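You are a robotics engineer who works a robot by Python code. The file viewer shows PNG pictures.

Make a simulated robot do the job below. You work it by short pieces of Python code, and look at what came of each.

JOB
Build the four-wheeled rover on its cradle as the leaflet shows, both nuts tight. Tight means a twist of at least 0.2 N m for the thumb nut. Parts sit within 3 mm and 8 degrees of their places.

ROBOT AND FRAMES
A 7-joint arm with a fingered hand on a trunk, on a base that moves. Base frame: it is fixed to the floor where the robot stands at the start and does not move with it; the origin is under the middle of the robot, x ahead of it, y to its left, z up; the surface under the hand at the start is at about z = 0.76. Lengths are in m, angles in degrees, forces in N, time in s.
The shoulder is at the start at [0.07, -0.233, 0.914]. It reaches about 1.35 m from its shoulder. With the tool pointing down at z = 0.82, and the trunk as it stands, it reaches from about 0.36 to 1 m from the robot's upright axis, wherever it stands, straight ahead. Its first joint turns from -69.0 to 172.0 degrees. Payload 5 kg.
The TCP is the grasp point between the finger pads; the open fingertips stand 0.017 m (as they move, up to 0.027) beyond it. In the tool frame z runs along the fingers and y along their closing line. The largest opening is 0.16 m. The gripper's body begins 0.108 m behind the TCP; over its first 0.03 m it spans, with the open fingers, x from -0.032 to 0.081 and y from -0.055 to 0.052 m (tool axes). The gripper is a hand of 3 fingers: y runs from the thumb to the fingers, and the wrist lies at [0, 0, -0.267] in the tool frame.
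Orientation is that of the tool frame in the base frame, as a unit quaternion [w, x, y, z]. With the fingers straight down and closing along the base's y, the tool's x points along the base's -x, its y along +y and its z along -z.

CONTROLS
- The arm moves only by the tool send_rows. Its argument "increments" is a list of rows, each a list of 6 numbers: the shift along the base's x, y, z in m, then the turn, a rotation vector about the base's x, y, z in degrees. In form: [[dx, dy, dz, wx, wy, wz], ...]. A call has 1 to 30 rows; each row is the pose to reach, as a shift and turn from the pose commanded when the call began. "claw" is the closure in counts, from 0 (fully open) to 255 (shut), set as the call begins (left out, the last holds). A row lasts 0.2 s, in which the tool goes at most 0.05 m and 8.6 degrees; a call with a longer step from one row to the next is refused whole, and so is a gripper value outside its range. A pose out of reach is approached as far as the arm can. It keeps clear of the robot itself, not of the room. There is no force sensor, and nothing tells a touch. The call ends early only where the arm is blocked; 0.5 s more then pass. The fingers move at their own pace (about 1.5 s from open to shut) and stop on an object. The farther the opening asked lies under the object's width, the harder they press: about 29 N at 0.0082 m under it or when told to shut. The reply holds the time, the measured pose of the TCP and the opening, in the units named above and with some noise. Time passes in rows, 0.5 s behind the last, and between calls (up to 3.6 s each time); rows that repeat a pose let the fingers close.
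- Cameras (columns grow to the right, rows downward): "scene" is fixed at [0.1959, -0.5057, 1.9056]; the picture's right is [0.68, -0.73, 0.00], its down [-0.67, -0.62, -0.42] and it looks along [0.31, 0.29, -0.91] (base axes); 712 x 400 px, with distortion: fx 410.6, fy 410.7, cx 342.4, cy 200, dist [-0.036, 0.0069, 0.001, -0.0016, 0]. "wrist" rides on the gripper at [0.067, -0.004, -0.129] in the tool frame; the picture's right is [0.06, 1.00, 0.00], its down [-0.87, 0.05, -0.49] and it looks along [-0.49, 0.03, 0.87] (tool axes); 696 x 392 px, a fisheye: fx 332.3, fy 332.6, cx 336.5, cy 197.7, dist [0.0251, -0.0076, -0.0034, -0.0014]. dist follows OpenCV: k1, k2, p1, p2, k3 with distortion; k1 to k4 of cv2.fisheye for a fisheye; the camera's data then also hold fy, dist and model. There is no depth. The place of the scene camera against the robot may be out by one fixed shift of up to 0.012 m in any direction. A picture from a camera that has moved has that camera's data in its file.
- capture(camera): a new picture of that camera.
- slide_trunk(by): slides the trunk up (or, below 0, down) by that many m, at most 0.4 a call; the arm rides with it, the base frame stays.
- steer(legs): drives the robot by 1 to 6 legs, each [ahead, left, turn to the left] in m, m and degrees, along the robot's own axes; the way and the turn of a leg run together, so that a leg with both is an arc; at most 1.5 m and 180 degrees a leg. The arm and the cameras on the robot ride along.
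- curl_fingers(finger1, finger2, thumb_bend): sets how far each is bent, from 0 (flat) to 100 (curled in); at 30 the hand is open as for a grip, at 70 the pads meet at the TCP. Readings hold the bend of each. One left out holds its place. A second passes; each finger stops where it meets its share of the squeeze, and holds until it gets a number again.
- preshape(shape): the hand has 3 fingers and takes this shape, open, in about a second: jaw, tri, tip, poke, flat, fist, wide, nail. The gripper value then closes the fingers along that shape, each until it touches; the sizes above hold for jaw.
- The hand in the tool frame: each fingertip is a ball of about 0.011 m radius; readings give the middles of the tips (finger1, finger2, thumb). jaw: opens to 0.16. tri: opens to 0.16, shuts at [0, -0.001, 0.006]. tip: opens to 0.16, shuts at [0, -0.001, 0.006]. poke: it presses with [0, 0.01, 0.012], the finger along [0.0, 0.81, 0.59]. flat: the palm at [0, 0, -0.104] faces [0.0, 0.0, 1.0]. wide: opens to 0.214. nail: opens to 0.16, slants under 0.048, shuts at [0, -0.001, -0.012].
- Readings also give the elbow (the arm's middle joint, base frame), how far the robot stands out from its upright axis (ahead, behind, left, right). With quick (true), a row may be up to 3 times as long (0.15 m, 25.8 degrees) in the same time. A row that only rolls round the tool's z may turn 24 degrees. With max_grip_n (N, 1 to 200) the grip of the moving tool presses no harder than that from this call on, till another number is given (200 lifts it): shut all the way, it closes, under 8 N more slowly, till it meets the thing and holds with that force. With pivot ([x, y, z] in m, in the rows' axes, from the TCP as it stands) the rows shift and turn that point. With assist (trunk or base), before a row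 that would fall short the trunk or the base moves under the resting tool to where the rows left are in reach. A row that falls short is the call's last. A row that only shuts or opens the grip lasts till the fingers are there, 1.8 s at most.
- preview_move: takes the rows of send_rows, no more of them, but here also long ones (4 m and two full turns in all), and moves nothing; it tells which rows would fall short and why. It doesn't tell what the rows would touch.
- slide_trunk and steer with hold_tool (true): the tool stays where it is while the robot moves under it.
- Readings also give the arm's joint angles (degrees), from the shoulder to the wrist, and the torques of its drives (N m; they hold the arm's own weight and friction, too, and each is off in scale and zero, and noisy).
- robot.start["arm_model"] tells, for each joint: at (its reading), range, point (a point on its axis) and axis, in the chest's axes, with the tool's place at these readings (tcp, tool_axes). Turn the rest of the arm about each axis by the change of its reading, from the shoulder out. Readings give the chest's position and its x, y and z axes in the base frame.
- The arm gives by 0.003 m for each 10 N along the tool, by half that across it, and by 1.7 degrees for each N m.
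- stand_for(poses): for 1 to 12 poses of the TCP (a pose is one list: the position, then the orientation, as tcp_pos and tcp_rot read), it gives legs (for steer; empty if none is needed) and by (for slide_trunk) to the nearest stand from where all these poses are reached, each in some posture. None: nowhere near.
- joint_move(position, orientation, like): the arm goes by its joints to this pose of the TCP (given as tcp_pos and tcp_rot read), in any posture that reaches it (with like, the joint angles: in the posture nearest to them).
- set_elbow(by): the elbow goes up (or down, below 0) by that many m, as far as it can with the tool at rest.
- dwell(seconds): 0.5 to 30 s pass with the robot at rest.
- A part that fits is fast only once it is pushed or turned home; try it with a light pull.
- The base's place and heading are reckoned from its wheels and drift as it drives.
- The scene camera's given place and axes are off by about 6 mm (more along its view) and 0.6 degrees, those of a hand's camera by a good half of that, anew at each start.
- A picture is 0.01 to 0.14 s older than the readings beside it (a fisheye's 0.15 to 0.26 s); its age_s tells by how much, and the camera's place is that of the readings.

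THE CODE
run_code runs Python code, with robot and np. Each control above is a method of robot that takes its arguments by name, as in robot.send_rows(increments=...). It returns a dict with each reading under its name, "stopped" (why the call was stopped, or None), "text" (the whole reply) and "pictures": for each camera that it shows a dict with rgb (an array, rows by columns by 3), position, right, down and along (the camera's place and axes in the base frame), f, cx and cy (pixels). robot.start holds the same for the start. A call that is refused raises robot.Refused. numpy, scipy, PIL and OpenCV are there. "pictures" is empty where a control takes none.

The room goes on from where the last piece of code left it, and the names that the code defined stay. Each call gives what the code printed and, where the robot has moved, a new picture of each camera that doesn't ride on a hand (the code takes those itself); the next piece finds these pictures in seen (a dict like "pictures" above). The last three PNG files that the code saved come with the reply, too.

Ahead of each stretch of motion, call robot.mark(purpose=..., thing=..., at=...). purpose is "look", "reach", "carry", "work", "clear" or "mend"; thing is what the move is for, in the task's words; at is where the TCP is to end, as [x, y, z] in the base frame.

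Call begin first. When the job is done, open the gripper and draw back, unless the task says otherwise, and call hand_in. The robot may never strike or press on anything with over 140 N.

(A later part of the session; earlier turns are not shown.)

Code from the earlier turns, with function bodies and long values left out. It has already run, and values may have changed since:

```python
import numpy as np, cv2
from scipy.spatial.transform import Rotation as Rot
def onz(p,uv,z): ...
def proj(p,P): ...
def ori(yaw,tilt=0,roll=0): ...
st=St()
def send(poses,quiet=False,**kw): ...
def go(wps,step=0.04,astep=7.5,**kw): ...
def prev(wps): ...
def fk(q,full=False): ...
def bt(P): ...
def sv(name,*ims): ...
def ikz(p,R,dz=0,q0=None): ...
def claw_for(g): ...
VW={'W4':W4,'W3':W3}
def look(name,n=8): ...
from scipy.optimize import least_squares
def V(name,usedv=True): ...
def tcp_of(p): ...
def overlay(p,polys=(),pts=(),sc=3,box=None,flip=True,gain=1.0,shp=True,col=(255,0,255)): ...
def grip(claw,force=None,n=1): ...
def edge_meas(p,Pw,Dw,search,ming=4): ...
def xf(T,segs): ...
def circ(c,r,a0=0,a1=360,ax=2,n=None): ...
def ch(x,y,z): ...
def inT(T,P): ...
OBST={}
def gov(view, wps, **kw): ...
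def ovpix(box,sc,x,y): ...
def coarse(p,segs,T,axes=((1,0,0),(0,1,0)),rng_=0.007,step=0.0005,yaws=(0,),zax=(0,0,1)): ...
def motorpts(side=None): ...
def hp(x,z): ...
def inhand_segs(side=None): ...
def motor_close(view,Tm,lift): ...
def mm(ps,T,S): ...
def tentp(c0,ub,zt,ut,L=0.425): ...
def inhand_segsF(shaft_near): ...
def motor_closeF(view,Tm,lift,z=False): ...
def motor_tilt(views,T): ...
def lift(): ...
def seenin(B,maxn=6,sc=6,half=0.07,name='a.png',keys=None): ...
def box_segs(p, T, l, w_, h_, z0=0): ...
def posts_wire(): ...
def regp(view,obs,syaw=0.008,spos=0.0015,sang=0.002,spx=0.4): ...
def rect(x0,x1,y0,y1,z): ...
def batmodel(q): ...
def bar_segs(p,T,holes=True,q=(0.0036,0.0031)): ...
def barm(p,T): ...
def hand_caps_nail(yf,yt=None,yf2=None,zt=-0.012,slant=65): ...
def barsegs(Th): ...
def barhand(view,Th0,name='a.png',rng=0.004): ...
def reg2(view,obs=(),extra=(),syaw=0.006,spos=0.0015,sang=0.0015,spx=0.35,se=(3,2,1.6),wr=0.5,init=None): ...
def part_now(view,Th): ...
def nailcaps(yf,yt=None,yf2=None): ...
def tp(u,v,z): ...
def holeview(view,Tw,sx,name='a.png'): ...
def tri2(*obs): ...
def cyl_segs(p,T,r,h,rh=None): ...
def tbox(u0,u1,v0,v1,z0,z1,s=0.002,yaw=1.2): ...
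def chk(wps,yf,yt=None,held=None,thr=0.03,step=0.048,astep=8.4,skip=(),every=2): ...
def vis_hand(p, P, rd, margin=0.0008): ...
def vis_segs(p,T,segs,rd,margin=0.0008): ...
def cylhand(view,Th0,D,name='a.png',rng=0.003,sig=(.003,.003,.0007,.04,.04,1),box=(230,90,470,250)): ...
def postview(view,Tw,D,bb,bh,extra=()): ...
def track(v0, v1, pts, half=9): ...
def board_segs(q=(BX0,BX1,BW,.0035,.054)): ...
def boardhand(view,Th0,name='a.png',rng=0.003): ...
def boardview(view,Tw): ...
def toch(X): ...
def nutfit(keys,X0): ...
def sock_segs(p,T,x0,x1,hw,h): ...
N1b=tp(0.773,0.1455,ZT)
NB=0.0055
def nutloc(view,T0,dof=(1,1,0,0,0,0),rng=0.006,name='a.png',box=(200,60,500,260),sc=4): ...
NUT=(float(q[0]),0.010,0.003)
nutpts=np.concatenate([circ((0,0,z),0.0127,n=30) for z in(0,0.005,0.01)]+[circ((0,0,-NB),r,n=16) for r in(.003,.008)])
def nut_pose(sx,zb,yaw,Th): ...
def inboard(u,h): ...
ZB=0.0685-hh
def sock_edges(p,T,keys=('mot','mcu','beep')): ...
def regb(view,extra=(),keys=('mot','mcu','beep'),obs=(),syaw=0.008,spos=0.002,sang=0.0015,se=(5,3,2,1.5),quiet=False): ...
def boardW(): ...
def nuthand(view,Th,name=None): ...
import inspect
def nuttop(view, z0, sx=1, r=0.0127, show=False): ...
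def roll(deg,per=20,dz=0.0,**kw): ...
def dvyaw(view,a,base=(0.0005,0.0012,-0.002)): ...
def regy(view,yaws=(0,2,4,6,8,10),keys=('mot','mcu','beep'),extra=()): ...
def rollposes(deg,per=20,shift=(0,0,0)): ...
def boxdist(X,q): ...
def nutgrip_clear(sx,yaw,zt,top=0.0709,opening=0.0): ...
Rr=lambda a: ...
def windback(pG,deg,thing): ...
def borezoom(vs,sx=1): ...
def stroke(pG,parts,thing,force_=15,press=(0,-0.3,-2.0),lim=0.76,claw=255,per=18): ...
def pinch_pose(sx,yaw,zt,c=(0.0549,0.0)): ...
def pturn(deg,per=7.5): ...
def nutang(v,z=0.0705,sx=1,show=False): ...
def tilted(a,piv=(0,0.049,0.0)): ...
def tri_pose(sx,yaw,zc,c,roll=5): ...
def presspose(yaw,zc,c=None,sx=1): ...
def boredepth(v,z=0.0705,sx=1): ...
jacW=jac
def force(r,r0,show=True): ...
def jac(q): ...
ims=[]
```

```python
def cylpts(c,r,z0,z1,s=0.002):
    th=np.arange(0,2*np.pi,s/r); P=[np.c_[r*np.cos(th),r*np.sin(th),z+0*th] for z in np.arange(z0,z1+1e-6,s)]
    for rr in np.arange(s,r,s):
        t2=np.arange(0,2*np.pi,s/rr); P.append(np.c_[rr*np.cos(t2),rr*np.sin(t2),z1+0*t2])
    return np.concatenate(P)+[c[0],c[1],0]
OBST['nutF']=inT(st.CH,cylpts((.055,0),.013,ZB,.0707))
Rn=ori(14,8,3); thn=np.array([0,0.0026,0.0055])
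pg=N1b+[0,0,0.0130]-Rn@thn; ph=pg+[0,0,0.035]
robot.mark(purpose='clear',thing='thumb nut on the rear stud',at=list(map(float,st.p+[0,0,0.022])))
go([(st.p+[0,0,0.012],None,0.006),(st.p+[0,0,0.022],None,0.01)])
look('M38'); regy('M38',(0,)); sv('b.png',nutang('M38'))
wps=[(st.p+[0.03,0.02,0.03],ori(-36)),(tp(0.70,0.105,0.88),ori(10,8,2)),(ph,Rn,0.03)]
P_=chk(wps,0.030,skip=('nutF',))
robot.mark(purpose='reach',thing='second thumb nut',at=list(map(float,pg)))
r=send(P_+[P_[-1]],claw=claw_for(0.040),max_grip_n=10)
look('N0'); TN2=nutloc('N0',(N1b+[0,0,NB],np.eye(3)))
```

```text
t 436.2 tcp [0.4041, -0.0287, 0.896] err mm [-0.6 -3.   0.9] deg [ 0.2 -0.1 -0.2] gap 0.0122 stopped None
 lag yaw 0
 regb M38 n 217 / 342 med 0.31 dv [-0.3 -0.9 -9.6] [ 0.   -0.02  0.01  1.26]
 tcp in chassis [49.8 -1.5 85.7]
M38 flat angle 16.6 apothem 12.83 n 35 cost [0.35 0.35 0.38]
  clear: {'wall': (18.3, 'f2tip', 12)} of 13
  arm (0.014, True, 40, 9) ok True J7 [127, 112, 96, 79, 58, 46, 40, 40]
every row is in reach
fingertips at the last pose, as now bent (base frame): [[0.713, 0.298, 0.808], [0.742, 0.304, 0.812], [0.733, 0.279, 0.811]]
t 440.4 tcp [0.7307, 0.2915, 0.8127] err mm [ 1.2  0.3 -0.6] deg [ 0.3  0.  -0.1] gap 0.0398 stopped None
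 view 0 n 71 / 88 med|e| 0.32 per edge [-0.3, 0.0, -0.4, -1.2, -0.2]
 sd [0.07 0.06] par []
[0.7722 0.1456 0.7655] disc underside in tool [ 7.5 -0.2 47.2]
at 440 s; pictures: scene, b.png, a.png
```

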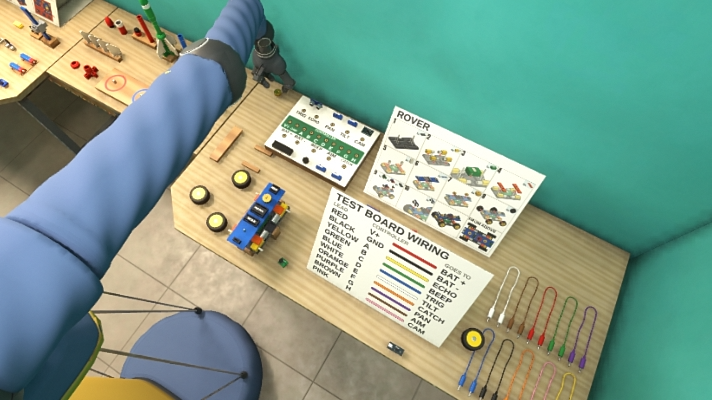

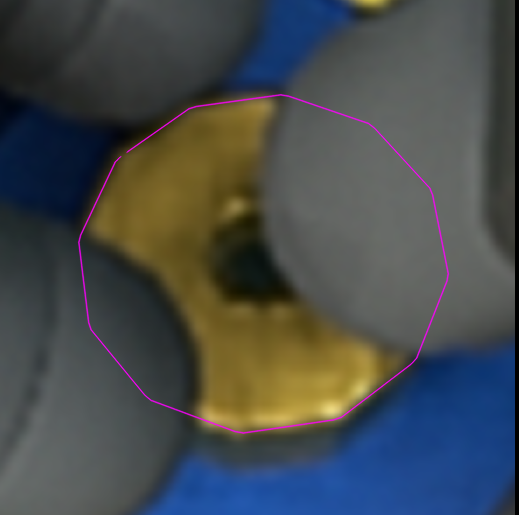

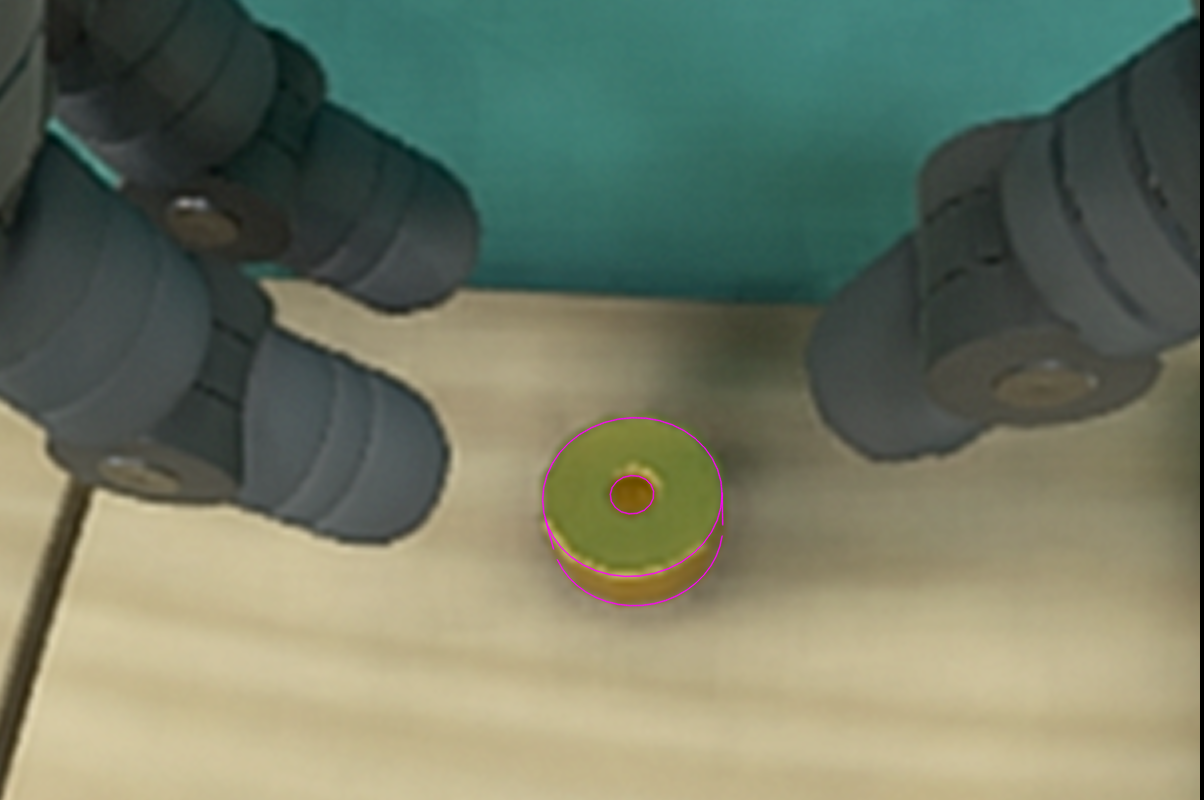

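```python
c2=TN2[0]-[0,0,NB]; pg=c2+[0,0,0.0128]-Rn@thn
r=gov('N0',[(pg+[0,0,0.010],Rn,0.0125),(pg,Rn,0.004)]); rfree=r; print(r['joint torques'])
look('N1'); T=nutloc('N1',TN2,rng=0.003); t,Rv=tcp_of(V('N1')); print('tips above table',[round((t+Rv@X)[2]*1000-760,1) for X in r['fingertips']])
```

```text
t 442.1 tcp [0.7282, 0.2909, 0.7805] err mm [0.2 0.5 2.3] deg [-0.1  0.1 -0.2] gap 0.0403 stopped None
[49.26, -10.7, 6.53, -3.9, -0.09, -0.25, 0.59]
 view 0 n 74 / 88 med|e| 0.28 per edge [-0.4, 0.1, -0.1, 0.2, 0.0]
 sd [0.06 0.05] par []
[0.7715 0.1445 0.7655] disc underside in tool [ 1.7  1.3 14.2]
tips above table [np.float64(13.4), np.float64(16.3), np.float64(14.5)]
at 442 s; pictures: scene, a.png
```

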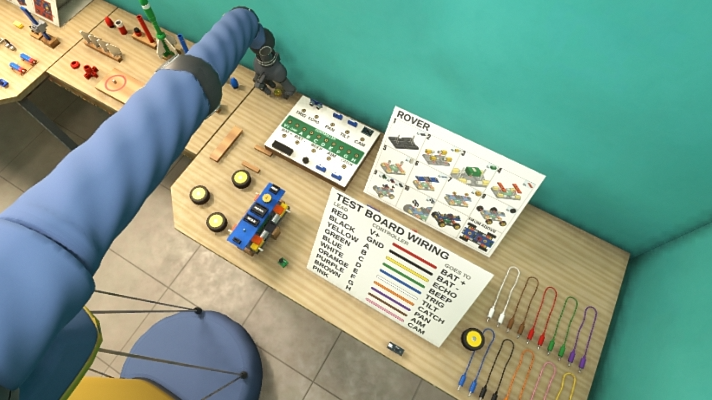

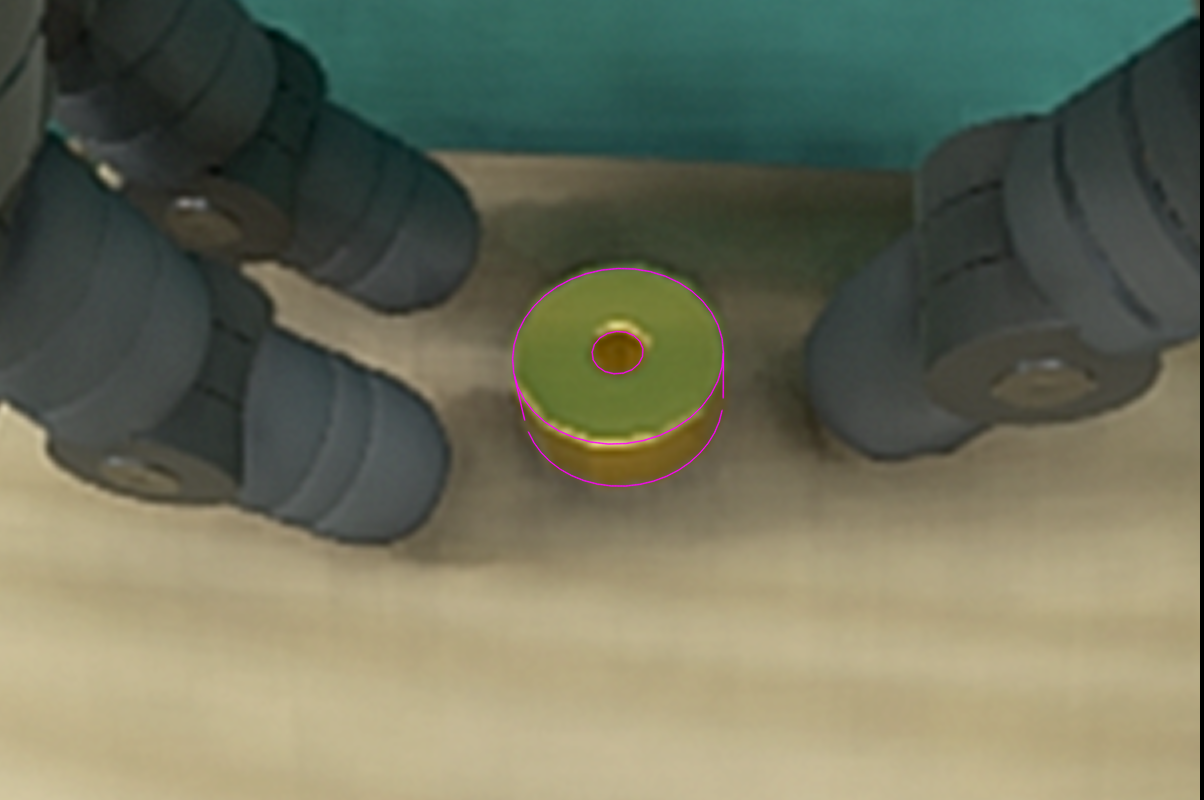

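```python
q=st.p+tp(-0.0006,-0.0009,0)*[1,1,0]+[0,0,-0.0022]
r=send([(q,st.R.copy())]); 
r=grip(claw_for(0.012),10,n=2); force(r,rfree)
robot.mark(purpose='carry',thing='second thumb nut to the front stud',at=list(map(float,ch(-.054,0,.082))))
r=go([(st.p+[0,0,0.012],None,0.006),(st.p+[-0.015,-0.005,0.05],None,0.02)]); print(r['fingertips'])
look('N2'); t,Rv=tcp_of(V('N1')); Th0=(Rv.T@(T[0]-t)+[0,0,-0.002],Rv.T)
ThN2=cylhand('N2',Th0,NUT,sig=(.003,.003,.0012,.05,.05,1))
```

```text
t 442.8 tcp [0.7294, 0.2895, 0.7805] err mm [1.8 0.1 4.5] deg [-0.1  0.  -0.1] gap 0.0392 stopped None
t 443.7 tcp [0.7288, 0.2893, 0.7796] err mm [ 1.2 -0.1  3.6] deg [-0.1  0.3 -0.1] gap 0.019 stopped None
   tips [[0.0153, 0.0188, 0.0046], [-0.0152, 0.017, 0.0064], [0.0005, -0.019, 0.0039]] bend [66.0, 67.0, 65.0]
  F(chassis axes) [ 0.9  1.1 -4.2] resid [-0.16 -0.12 -0.11 -0.15 -0.    0.01 -0.  ]
t 445.9 tcp [0.7116, 0.2847, 0.8256] err mm [-1.   0.3 -0.4] deg [ 0.3  0.2 -0.1] gap 0.0174 stopped None
[[0.0152, 0.0194, 0.0067], [-0.0152, 0.017, 0.0064], [0.0005, -0.019, 0.0039]]
 view 0 n 41 / 47 med|e| 0.26 per edge [-0.6, -0.1, 0.3, -0.2, -0.1, 0.4]
 sd [ 0.3   0.17  0.61 20.65 13.25] par []
 in hand: base [ 3.6  2.3 11.8] top [2.1 3.  1.9] lean [-8.6  3.8]
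at 446 s; pictures: scene, a.png
```

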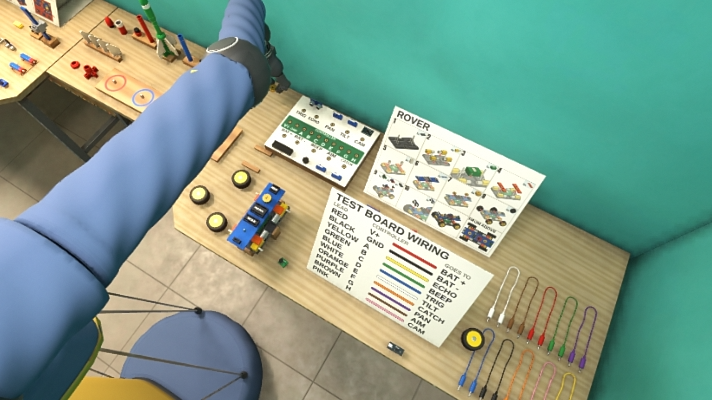

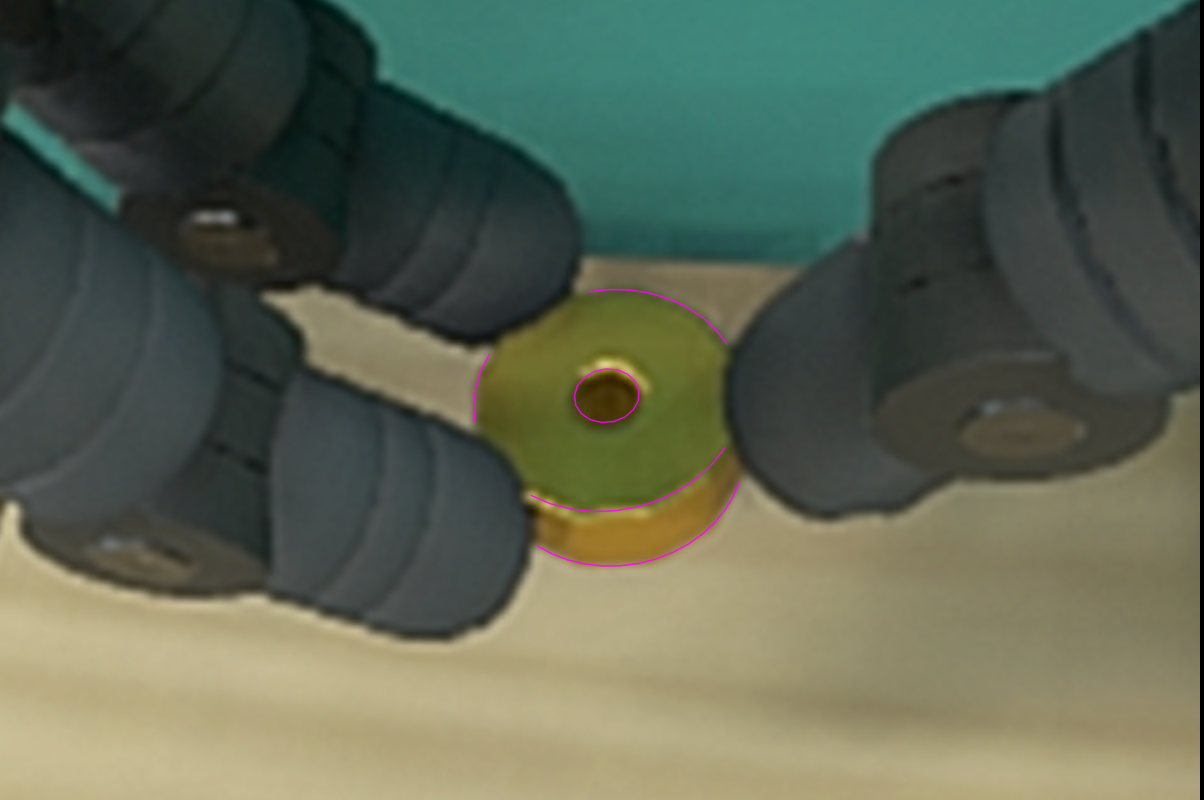

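```python
Th0=(ThN2[0]+np.array([-0.48,0.03,1.0])*0.0012,ThN2[1])
ThN2=cylhand('N2',Th0,NUT,sig=(.003,.003,.0002,.02,.02,1),name=None,rng=0)
def upright(yaw,Th):
    # tool orientation with this yaw that stands the held part's z axis upright
    R_=ori(yaw); a=R_@Th[1][:,2]; k=np.cross(a,[0,0,1]); return Rot.from_rotvec(k/np.linalg.norm(k)*np.arccos(a[2])).as_matrix()@R_
def nut_pose2(c,zb,yaw,Th):
    R_=upright(yaw,Th); return ch(c[0],c[1],zb+NB)-R_@Th[0],R_
cS=(-0.0542,0.0)
hv=nut_pose2(cS,0.0685+0.032,240,ThN2)
held=nutpts(ThN2) if 'Th' in inspect.signature(nutpts).parameters else None
wps=[(tp(0.60,0.08,0.90),ori(50,6,2)),(tp(0.42,-0.03,0.945),ori(140,3,0)),(hv[0]+[0.01,0.005,0.012],ori(225,6,2)),hv]
P_=chk(wps,0.018,held=held)
print(len(P_))
```

```text
view 0 n 40 / 47 med|e| 0.32 per edge [-1.0, -0.3, 0.3, -0.7, 0.0, -0.2]
 sd [ 0.15  0.14  0.19 15.33 12.4 ] par []
 in hand: base [ 3.3  2.5 13. ] top [1.7 3.2 3.1] lean [-8.8  4. ]
Traceback (most recent call last):
  File "code238", line 10, in <module>
    held=nutpts(ThN2) if 'Th' in inspect.signature(nutpts).parameters else None
                                 ~~~~~~~~~~~~~~~~~^^^^^^^^
TypeError: array([[ 1.27000000e-02,  0.00000000e+00,  0.00000000e+00],
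       [ 1.24030811e-02,  2.73012459e-03,  0.00000000e+00],
       [ 1.15262078e-02,  5.33259159e-03,  0.00000000e+00],
       [ 1.01103819e-02,  7.68571253e-03,  0.00000000e+00],
       [ 8.22180582e-03,  9.67945810e-03,  0.00000000e+00],
       [ 5.94878720e-03,  1.12206030e-02,  0.00000000e+00],
       [ 3.39760990e-03,  1.22370849e-02,  0.00000000e+00],
       [ 6.87564139e-04,  1.26813744e-02,  0.00000000e+00],
       [-2.05463136e-03,  1.25326968e-02,  0.00000000e+00],
       [-4.70075457e-03,  1.17980043e-02,  0.00000000e+00],
       [-7.12707573e-03,  1.05116503e-02,  0.00000000e+00],
       [-9.22014275e-03,  8.73378313e-03,  0.00000000e+00],
       [-1.08820861e-02,  6.54753399e-03,  0.00000000e+00],
       [-1.20351953e-02,  4.05512943e-03,  0.00000000e+00],
       [-1.26255521e-02,  1.37311153e-03,  0.00000000e+00],
       [-1.26255521e-02, -1.37311153e-03,  0.00000000e+00],
       [-1.20351953e-02, -4.05512943e-03,  0.00000000e+00],
       [-1.08820861e-02, -6.54753399e-03,  0.00000000e+00],
       [-9.22014275e-03, -8.73378313e-03,  0.00000000e+00],
       [-7.12707573e-03, -1.05116503e-02,  0.00000000e+00],
       [-4.70075457e-03, -1.17980043e-02,  0.00000000e+00],
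       [-2.05463136e-03, -1.25326968e-02,  0.00000000e+00],
       [ 6.87564139e-04, -1.26813744e-02,  0.00000000e+00],
       [ 3.39760990e-03, -1.22370849e-02,  0.00000000e+00],
       [ 5.94878720e-03, -1.12206030e-02,  0.00000000e+00],
       [ 8.22180582e-03, -9.67945810e-03,  0.00000000e+00],
       [ 1.01103819e-02, -7.68571253e-03,  0.00000000e+00],
       [ 1.15262078e-02, -5.33259159e-03,  0.00000000e+00],
       [ 1.24030811e-02, -2.73012459e-03,  0.00000000e+00],
       [ 1.27000000e-02, -3.11060287e-18,  0.00000000e+00],
       [ 1.27000000e-02,  0.00000000e+00,  5.00000000e-03],
       [ 1.24030811e-02,  2.73012459e-03,  5.00000000e-03],
       [ 1.15262078e-02,  5.33259159e-03,  5.00000000e-03],
       [ 1.01103819e-02,  7.68571253e-03,  5.00000000e-03],
       [ 8.22180582e-03,  9.67945810e-03,  5.00000000e-03],
       [ 5.94878720e-03,  1.12206030e-02,  5.00000000e-03],
       [ 3.39760990e-03,  1.22370849e-02,  5.00000000e-03],
       [ 6.87564139e-04,  1.26813744e-02,  5.00000000e-03],
       [-2.05463136e-03,  1.25326968e-02,  5.00000000e-03],
       [-4.70075457e-03,  1.17980043e-02,  5.00000000e-03],
       [-7.12707573e-03,  1.05116503e-02,  5.00000000e-03],
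       [-9.22014275e-03,  8.73378313e-03,  5.00000000e-03],
       [-1.08820861e-02,  6.54753399e-03,  5.00000000e-03],
       [-1.20351953e-02,  4.05512943e-03,  5.00000000e-03],
       [-1.26255521e-02,  1.37311153e-03,  5.00000000e-03],
       [-1.26255521e-02, -1.37311153e-03,  5.00000000e-03],
       [-1.20351953e-02, -4.05512943e-03,  5.00000000e-03],
       [-1.08820861e-02, -6.54753399e-03,  5.00000000e-03],
       [-9.22014275e-03, -8.73378313e-03,  5.00000000e-03],
       [-7.12707573e-03, -1.05116503e-02,  5.00000000e-03],
       [-4.70075457e-03, -1.17980043e-02,  5.00000000e-03],
       [-2.05463136e-03, -1.25326968e-02,  5.00000000e-03],
       [ 6.87564139e-04, -1.26813744e-02,  5.00000000e-03],
       [ 3.39760990e-03, -1.22370849e-02,  5.00000000e-03],
       [ 5.94878720e-03, -1.12206030e-02,  5.00000000e-03],
       [ 8.22180582e-03, -9.67945810e-03,  5.00000000e-03],
       [ 1.01103819e-02, -7.68571253e-03,  5.00000000e-03],
       [ 1.15262078e-02, -5.33259159e-03,  5.00000000e-03],
       [ 1.24030811e-02, -2.73012459e-03,  5.00000000e-03],
       [ 1.27000000e-02, -3.11060287e-18,  5.00000000e-03],
       [ 1.27000000e-02,  0.00000000e+00,  1.00000000e-02],
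       [ 1.24030811e-02,  2.73012459e-03,  1.00000000e-02],
       [ 1.15262078e-02,  5.33259159e-03,  1.00000000e-02],
       [ 1.01103819e-02,  7.68571253e-03,  1.00000000e-02],
       [ 8.22180582e-03,  9.67945810e-03,  1.00000000e-02],
       [ 5.94878720e-03,  1.12206030e-02,  1.00000000e-02],
       [ 3.39760990e-03,  1.22370849e-02,  1.00000000e-02],
       [ 6.87564139e-04,  1.26813744e-02,  1.00000000e-02],
       [-2.05463136e-03,  1.25326968e-02,  1.00000000e-02],
       [-4.70075457e-03,  1.17980043e-02,  1.00000000e-02],
       [-7.12707573e-03,  1.05116503e-02,  1.00000000e-02],
       [-9.22014275e-03,  8.73378313e-03,  1.00000000e-02],
       [-1.08820861e-02,  6.54753399e-03,  1.00000000e-02],
       [-1.20351953e-02,  4.05512943e-03,  1.00000000e-02],
       [-1.26255521e-02,  1.37311153e-03,  1.00000000e-02],
       [-1.26255521e-02, -1.37311153e-03,  1.00000000e-02],
       [-1.20351953e-02, -4.05512943e-03,  1.00000000e-02],
       [-1.08820861e-02, -6.54753399e-03,  1.00000000e-02],
       [-9.22014275e-03, -8.73378313e-03,  1.00000000e-02],
       [-7.12707573e-03, -1.05116503e-02,  1.00000000e-02],
       [-4.70075457e-03, -1.17980043e-02,  1.00000000e-02],
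       [-2.05463136e-03, -1.25326968e-02,  1.00000000e-02],
       [ 6.87564139e-04, -1.26813744e-02,  1.00000000e-02],
       [ 3.39760990e-03, -1.22370849e-02,  1.00000000e-02],
       [ 5.94878720e-03, -1.12206030e-02,  1.00000000e-02],
       [ 8.22180582e-03, -9.67945810e-03,  1.00000000e-02],
       [ 1.01103819e-02, -7.68571253e-03,  1.00000000e-02],
       [ 1.15262078e-02, -5.33259159e-03,  1.00000000e-02],
       [ 1.24030811e-02, -2.73012459e-03,  1.00000000e-02],
       [ 1.27000000e-02, -3.11060287e-18,  1.00000000e-02],
       [ 3.00000000e-03,  0.00000000e+00, -5.50000000e-03],
       [ 2.74063637e-03,  1.22020993e-03, -5.50000000e-03],
       [ 2.00739182e-03,  2.22943448e-03, -5.50000000e-03],
       [ 9.27050983e-04,  2.85316955e-03, -5.50000000e-03],
       [-3.13585390e-04,  2.98356569e-03, -5.50000000e-03],
       [-1.50000000e-03,  2.59807621e-03, -5.50000000e-03],
       [-2.42705098e-03,  1.76335576e-03, -5.50000000e-03],
       [-2.93444280e-03,  6.23735072e-04, -5.50000000e-03],
       [-2.93444280e-03, -6.23735072e-04, -5.50000000e-03],
       [-2.42705098e-03, -1.76335576e-03, -5.50000000e-03],
       [-1.50000000e-03, -2.59807621e-03, -5.50000000e-03],
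       [-3.13585390e-04, -2.98356569e-03, -5.50000000e-03],
       [ 9.27050983e-04, -2.85316955e-03, -5.50000000e-03],
       [ 2.00739182e-03, -2.22943448e-03, -5.50000000e-03],
       [ 2.74063637e-03, -1.22020993e-03, -5.50000000e-03],
       [ 3.00000000e-03, -7.34788079e-19, -5.50000000e-03],
       [ 8.00000000e-03,  0.00000000e+00, -5.50000000e-03],
       [ 7.30836366e-03,  3.25389314e-03, -5.50000000e-03],
       [ 5.35304485e-03,  5.94515860e-03, -5.50000000e-03],
       [ 2.47213595e-03,  7.60845213e-03, -5.50000000e-03],
       [-8.36227706e-04,  7.95617516e-03, -5.50000000e-03],
       [-4.00000000e-03,  6.92820323e-03, -5.50000000e-03],
       [-6.47213595e-03,  4.70228202e-03, -5.50000000e-03],
       [-7.82518081e-03,  1.66329353e-03, -5.50000000e-03],
       [-7.82518081e-03, -1.66329353e-03, -5.50000000e-03],
       [-6.47213595e-03, -4.70228202e-03, -5.50000000e-03],
       [-4.00000000e-03, -6.92820323e-03, -5.50000000e-03],
       [-8.36227706e-04, -7.95617516e-03, -5.50000000e-03],
       [ 2.47213595e-03, -7.60845213e-03, -5.50000000e-03],
       [ 5.35304485e-03, -5.94515860e-03, -5.50000000e-03],
       [ 7.30836366e-03, -3.25389314e-03, -5.50000000e-03],
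       [ 8.00000000e-03, -1.95943488e-18, -5.50000000e-03]]) is not a callable object
at 446 s; pictures: none, as the robot has not moved
```

```python
held=inT(ThN2,nutpts)
wps=[(tp(0.62,0.09,0.895),ori(45,6,2)),(tp(0.44,-0.02,0.94),ori(135,3,0)),(hv[0]+[0.015,0.008,0.012],ori(220,7,3)),hv]
P_=chk(wps,0.018,held=held)
robot.mark(purpose='carry',thing='second thumb nut to the front stud',at=list(map(float,nut_pose2(cS,0.063,240,ThN2)[0])))
r=send(P_+[P_[-1]]); rfree=r; print(r['joint angles'],r['joint torques'])
look('N3'); regb('N3',[inT(tcp_of(V('N3')),held)],keys=('mot','mcu','beep'))
ThN2b=cylhand('N3',ThN2,NUT,sig=(.003,.003,.0005,.02,.02,1),rng=0.002); part_now('N3',ThN2b)
sv('b.png',overlay(V('N3'),list(boardW()),[],sc=2.3,gain=1.3))
```

```text
clear: {} of 29
  arm (0.063, True, 39, -7) ok True J7 [39, 34, 25, 11, -2, -16, -29, -42, -56, -70, -83, -95, -108, -119, -129, -129]
every row is in reach
fingertips at the last pose, as now bent (base frame): [[0.321, -0.046, 0.913], [0.304, -0.071, 0.917], [0.281, -0.04, 0.914]]
t 452.9 tcp [0.2965, -0.0507, 0.9187] err mm [-0.6 -3.4 -1.1] deg [-0.3  0.1 -0.3] gap 0.0159 stopped None
[89.4, 19.9, -128.9, 122.6, -65.3, -16.1, -127.2] [41.7, -3.32, 15.19, 7.42, -0.93, -0.3, 0.63]
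 regb N3 n 326 / 366 med 0.21 dv [-0.7 -1.1 -1.7] [ 0.   -0.03  0.01  0.29]
 view 0 n 42 / 45 med|e| 0.31 per edge [0.0, -1.1, -0.1, -0.2, 0.3, -0.4]
 sd [ 0.22  0.15  0.43 14.94 10.66] par []
 in hand: base [ 3.2  2.6 13.2] top [2.  3.1 3.3] lean [-6.8  2.9]
 part in chassis (array([-55.9,  -1.8, 103.9]), array([   1.57,   -1.71, -146.8 ]))
at 453 s; pictures: scene, a.png, b.png
```

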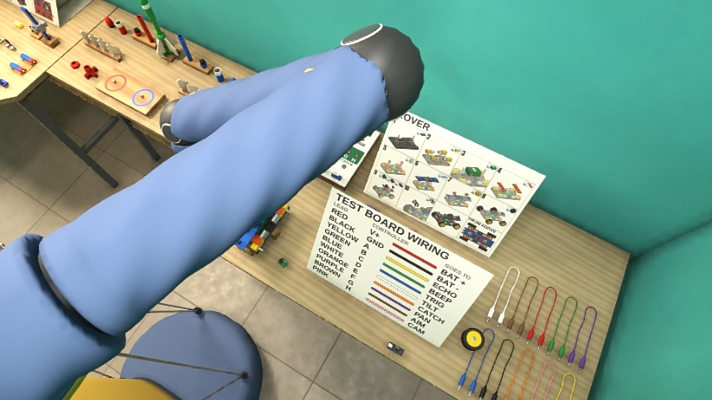

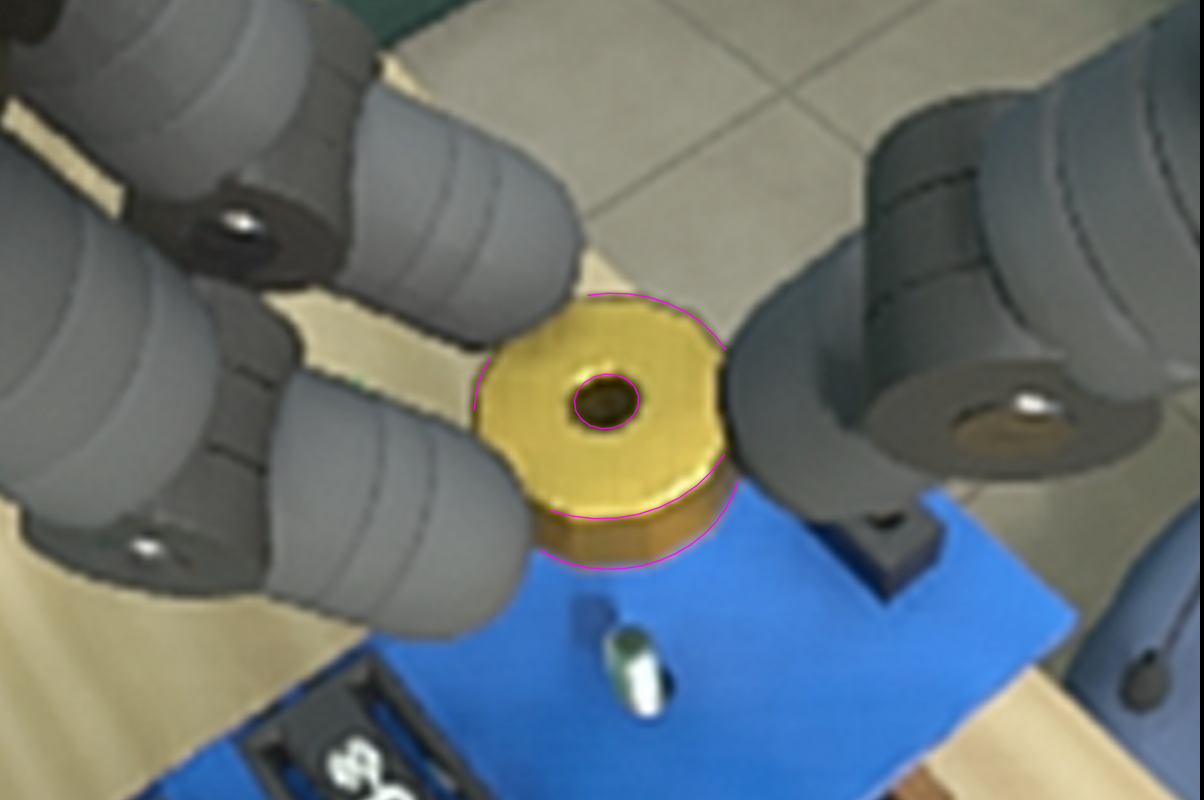

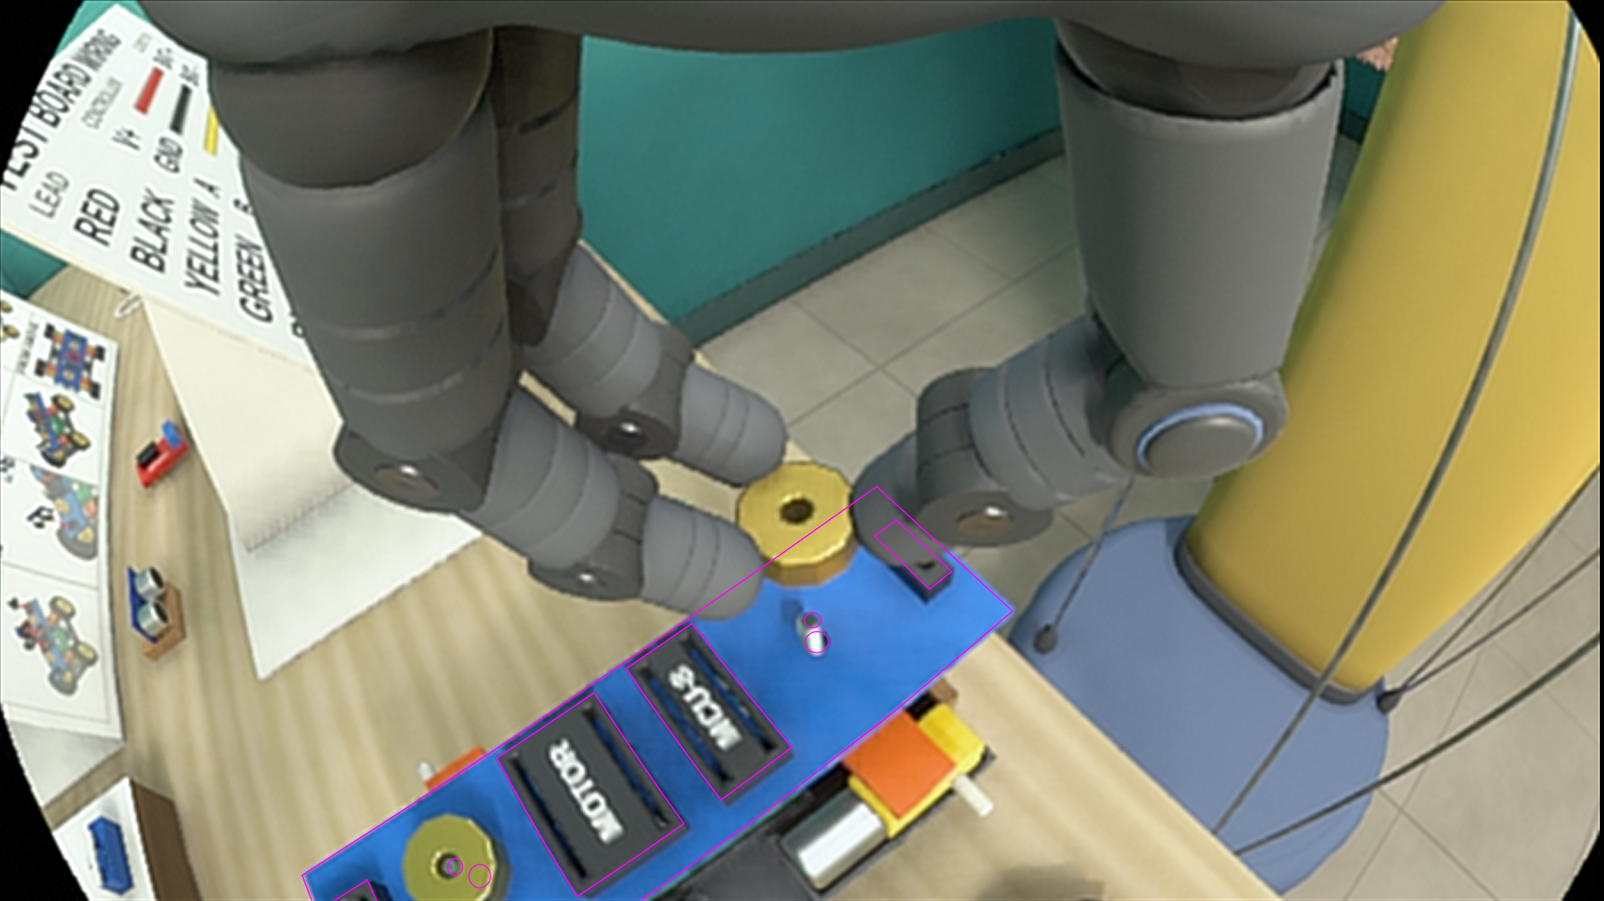

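```python
ims=[]
for v in('N3','M37','M25'):
    p=V(v); u=proj(p,ch(-.0535,0,.063))
    ims.append(overlay(p,xf(st.CH,[circ((-.0531,0.0,z),r) for z,r in((.069,.0021),(ZB,.0031))]),[],sc=12,box=(u[0]-21,u[1]-21,u[0]+21,u[1]+21),gain=1.2)[:500,:500])
sv('a.png',np.hstack(ims))
u=ovpix((230,90,470,250),5,629,641); print(np.round(st.CH[1].T@(onz(V('N3'),u,st.CH[0][2]+0.069)-st.CH[0])*1000,1))
```

```text
[-52.9  -0.4  69. ]
at 453 s; pictures: a.png
```

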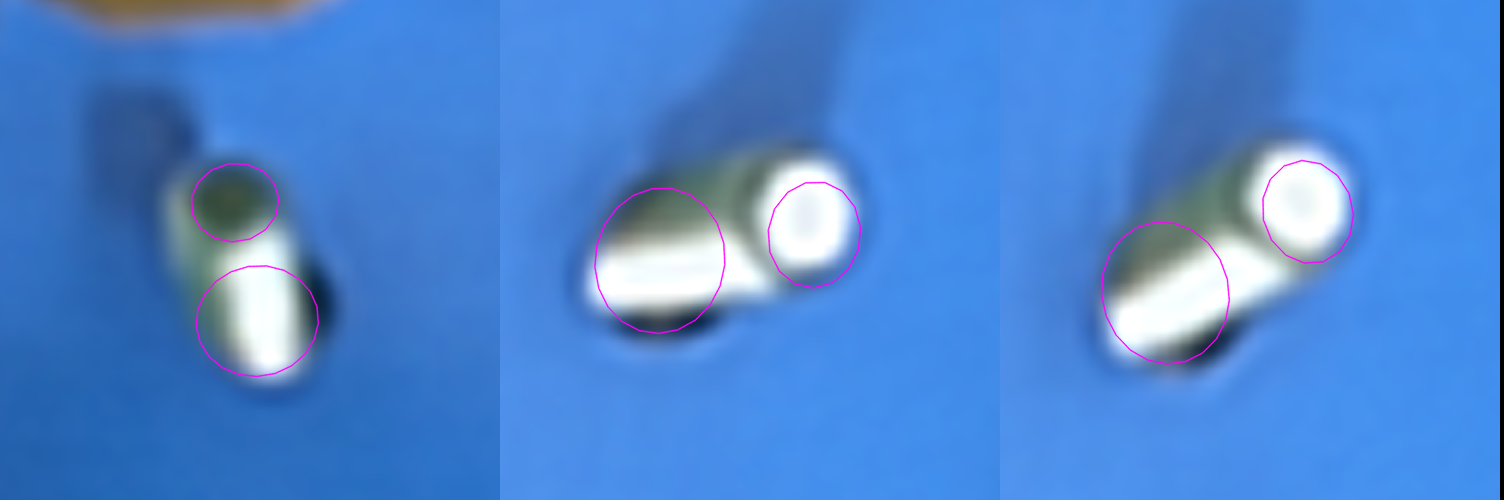

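```python
cS=(-0.0530,-0.0005); ThN2=ThN2b
a=nut_pose2(cS,0.0720,240,ThN2)
r=gov('N3',[(a[0]+[0,0,0.006],a[1],0.01),(a[0],a[1],0.003),(a[0],a[1])]); rfree=r
look('N4'); regb('N4',[inT(tcp_of(V('N4')),held)])
T=cylhand('N4',ThN2,NUT,sig=(.003,.003,.0003,.01,.01,1),rng=0.001); Tw=part_now('N4',T)
print('boss bottom',np.round(st.CH[1].T@(Tw[0]-Tw[1][:,2]*NB-st.CH[0])*1000,1))
```

```text
t 454.3 tcp [0.2995, -0.0473, 0.8926] err mm [-0.1 -1.3 -0.8] deg [ 0.1 -0.2 -0.1] gap 0.0159 stopped None
 regb N4 n 299 / 363 med 0.22 dv [ 1.2  0.7 -1. ] [ 0.01 -0.06  0.01  0.18]
 view 0 n 42 / 46 med|e| 0.29 per edge [-0.4, 0.7, 0.1, 0.5, 0.1, -0.1]
 sd [0.16 0.12 0.28 9.15 7.91] par []
 in hand: base [ 3.3  2.5 13.3] top [2.1 3.  3.4] lean [-6.8  2.9]
 part in chassis (array([-51.6,   0.3,  77.6]), array([-9.0000e-02,  2.4000e-01, -1.4673e+02]))
boss bottom [-51.5   0.4  72.1]
at 454 s; pictures: scene, a.png
```

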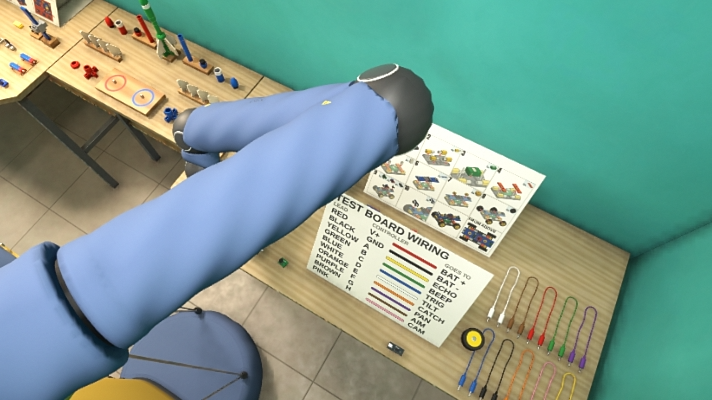

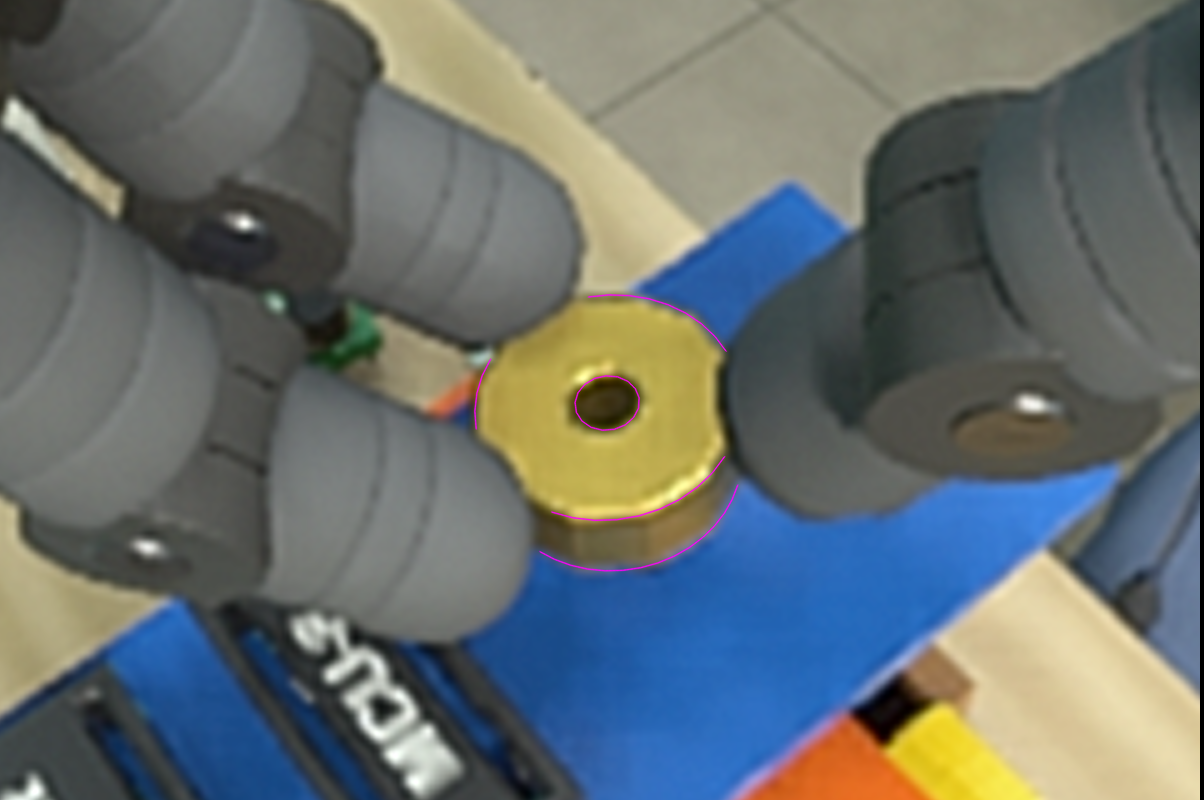

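```python
ThN2=T
a=nut_pose2(cS,0.0705,240,ThN2); b=nut_pose2(cS,0.0640,240,ThN2)
r=gov('N4',[(a[0],a[1],0.0012),(b[0],b[1],0.0016)]); force(r,rfree); print(r['fingertips'])
look('N5'); regb('N5',[inT(tcp_of(V('N5')),held)])
T=cylhand('N5',ThN2,NUT,sig=(.003,.003,.0005,.03,.03,1),rng=0.001); Tw=part_now('N5',T)
print('boss bottom',np.round(st.CH[1].T@(Tw[0]-Tw[1][:,2]*NB-st.CH[0])*1000,1))
```

```text
t 456.0 tcp [0.2992, -0.0492, 0.8851] err mm [ 0.8 -2.2 -0.2] deg [ 0.3 -0.3 -0. ] gap 0.016 stopped None
  F(chassis axes) [-0.  -0.6 -2.8] resid [-0.08 -0.25  0.15 -0.21 -0.02  0.04 -0.07]
[[0.0152, 0.0194, 0.0067], [-0.0152, 0.017, 0.0064], [0.0005, -0.019, 0.0039]]
 regb N5 n 302 / 356 med 0.2 dv [-0.7  0.1 -1.6] [ 0.   -0.05  0.01  0.29]
 view 0 n 44 / 46 med|e| 0.2 per edge [0.5, 0.2, 0.1, 0.2, -0.0, -0.0]
 sd [ 0.22  0.16  0.41 16.87 11.05] par []
 in hand: base [ 3.9  2.4 13.6] top [2.1 3.1 3.8] lean [-10.4   3.9]
 part in chassis (array([-52.6,  -1.1,  69.5]), array([  -2.03,    3.62, -146.64]))
boss bottom [-52.5  -0.7  64. ]
at 456 s; pictures: scene, a.png
```

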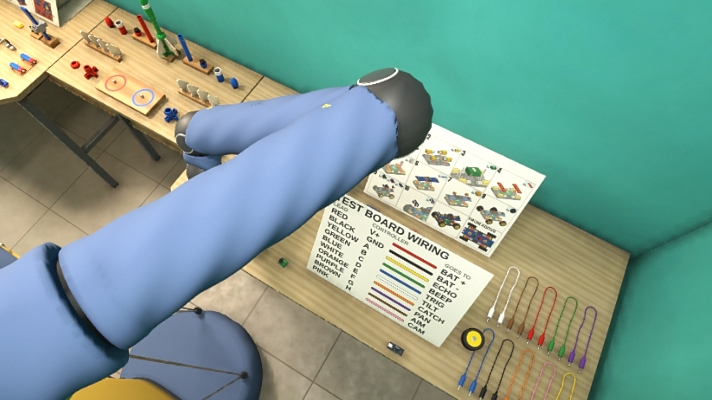

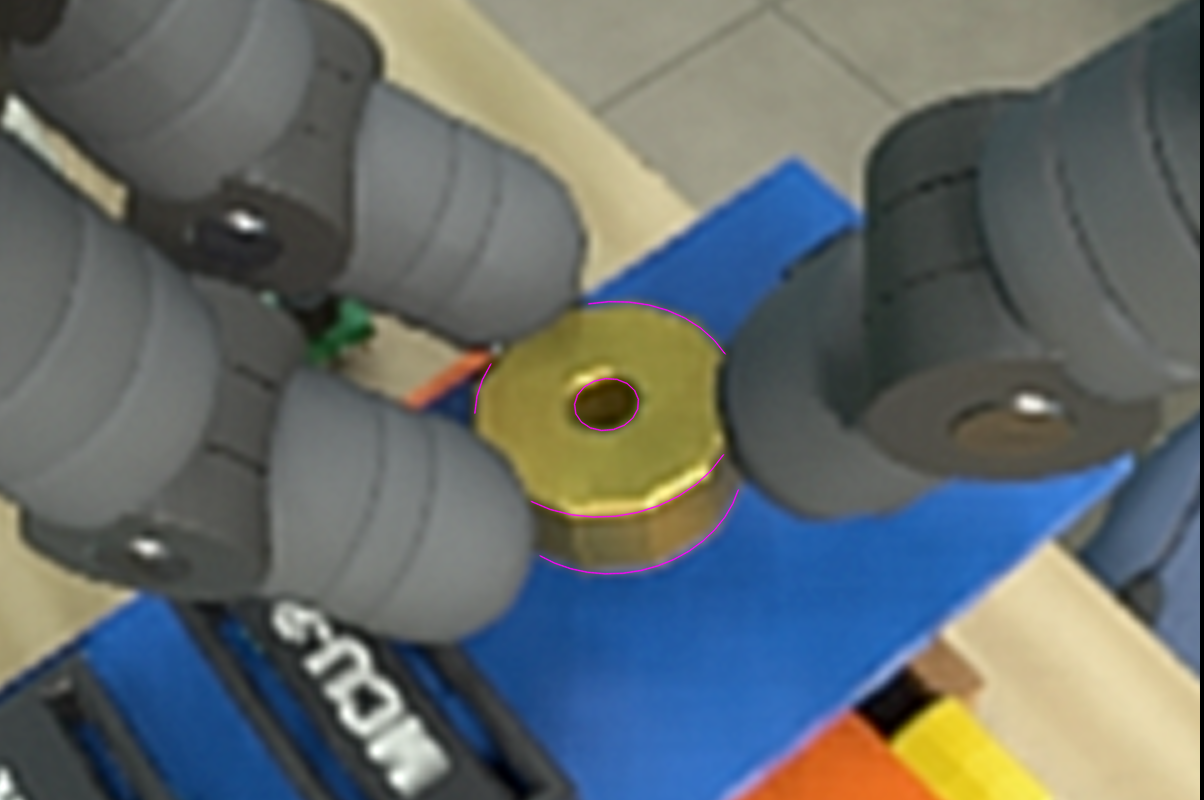

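```python
g=ch(cS[0],cS[1],0.0822)
robot.mark(purpose='reach',thing='second thumb nut, by its top rim',at=list(map(float,g)))
r=gov('N5',[(g+[0,0,0.003],ori(245,3.5,1.5)),(g+[0,0,0.002],ori(250)),(g,ori(250)),(g,ori(250))],claw=claw_for(0.028)); rfree=r; print(r['joint angles'],r['joint torques'])
look('N6'); regy('N6',(0,)); 
def nuttop(view,z0,sx=1,r=0.0127,show=False):
    cc=(0.0548,0.0002) if sx>0 else cS
    p=V(view); T=(ch(cc[0],cc[1],z0),st.CH[1]); th=np.radians(np.arange(0,360,6)); x=np.array([0,0,r,0.0034])
    Tc=coarse(p,[np.c_[rr*np.cos(th[i:i+2]),rr*np.sin(th[i:i+2]),[0,0]] for rr in (r,0.0034) for i in range(len(th)-1)],T,rng_=0.003)
    c0=st.CH[1].T@(Tc[0]-T[0]); x[:2]=c0[:2]
    pts=lambda x: inT(T,np.r_[np.c_[x[0]+x[2]*np.cos(th),x[1]+x[2]*np.sin(th),0*th],np.c_[x[0]+x[3]*np.cos(th),x[1]+x[3]*np.sin(th),0*th]])
    Dw=np.tile(np.c_[-np.sin(th),np.cos(th),0*th],(2,1))@T[1].T
    for s_ in (2.5,1.5,1.2):
        Pw=pts(x); m,n,ok=edge_meas(p,Pw,Dw,s_,ming=10); ok&=vis_hand(p,Pw,VW[view]['rd'],0.0003)
        x=least_squares(lambda x:((proj(p,pts(x))-m)*n).sum(1)[ok],x,loss='cauchy',f_scale=0.4,x_scale=0.001).x
    X=inT(T,np.array([[x[0],x[1],0]]))[0]; c=st.CH[1].T@(X-st.CH[0]); d=st.CH[1].T@(p['position']-X); d=d/d[2]
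    s=-(d[:2]@(c[:2]-cc))/(d[:2]@d[:2])
    print(view,'centre',np.round(c*1000,1),'r',np.round(x[2:]*1000,2),'n',ok.sum(),'on stud axis: top z',round((c[2]+s)*1000,1),'miss',np.round((c[:2]+s*d[:2]-cc)*1000,1))
    if show: sv('a.png',overlay(p,[pts(x)[:60],pts(x)[60:]],sc=5,box=(230,80,450,260),gain=1.4))
    return c,d
nuttop('N6',0.0748,-1,show=True)
```

```text
t 457.1 tcp [0.3037, -0.0472, 0.885] err mm [ 1.9 -1.1  0.8] deg [-0.2 -0.4 -0.2] gap 0.0286 stopped None
[83.9, 28.0, -126.7, 122.2, -58.6, -24.9, -147.3] [37.71, -2.14, 13.92, 9.0, -0.21, -0.04, 0.53]
 lag yaw 0
 regb N6 n 392 / 419 med 0.21 dv [-1.2 -1.7 -3.2] [ 0.02 -0.08  0.    0.39]
 tcp in chassis [-52.8  -0.1  80.9]
N6 centre [-50.2  -1.5  74.8] r [12.37  3.16] n 76 on stud axis: top z 74.4 miss [ 2.7 -1.2]
at 457 s; pictures: scene, a.png
```

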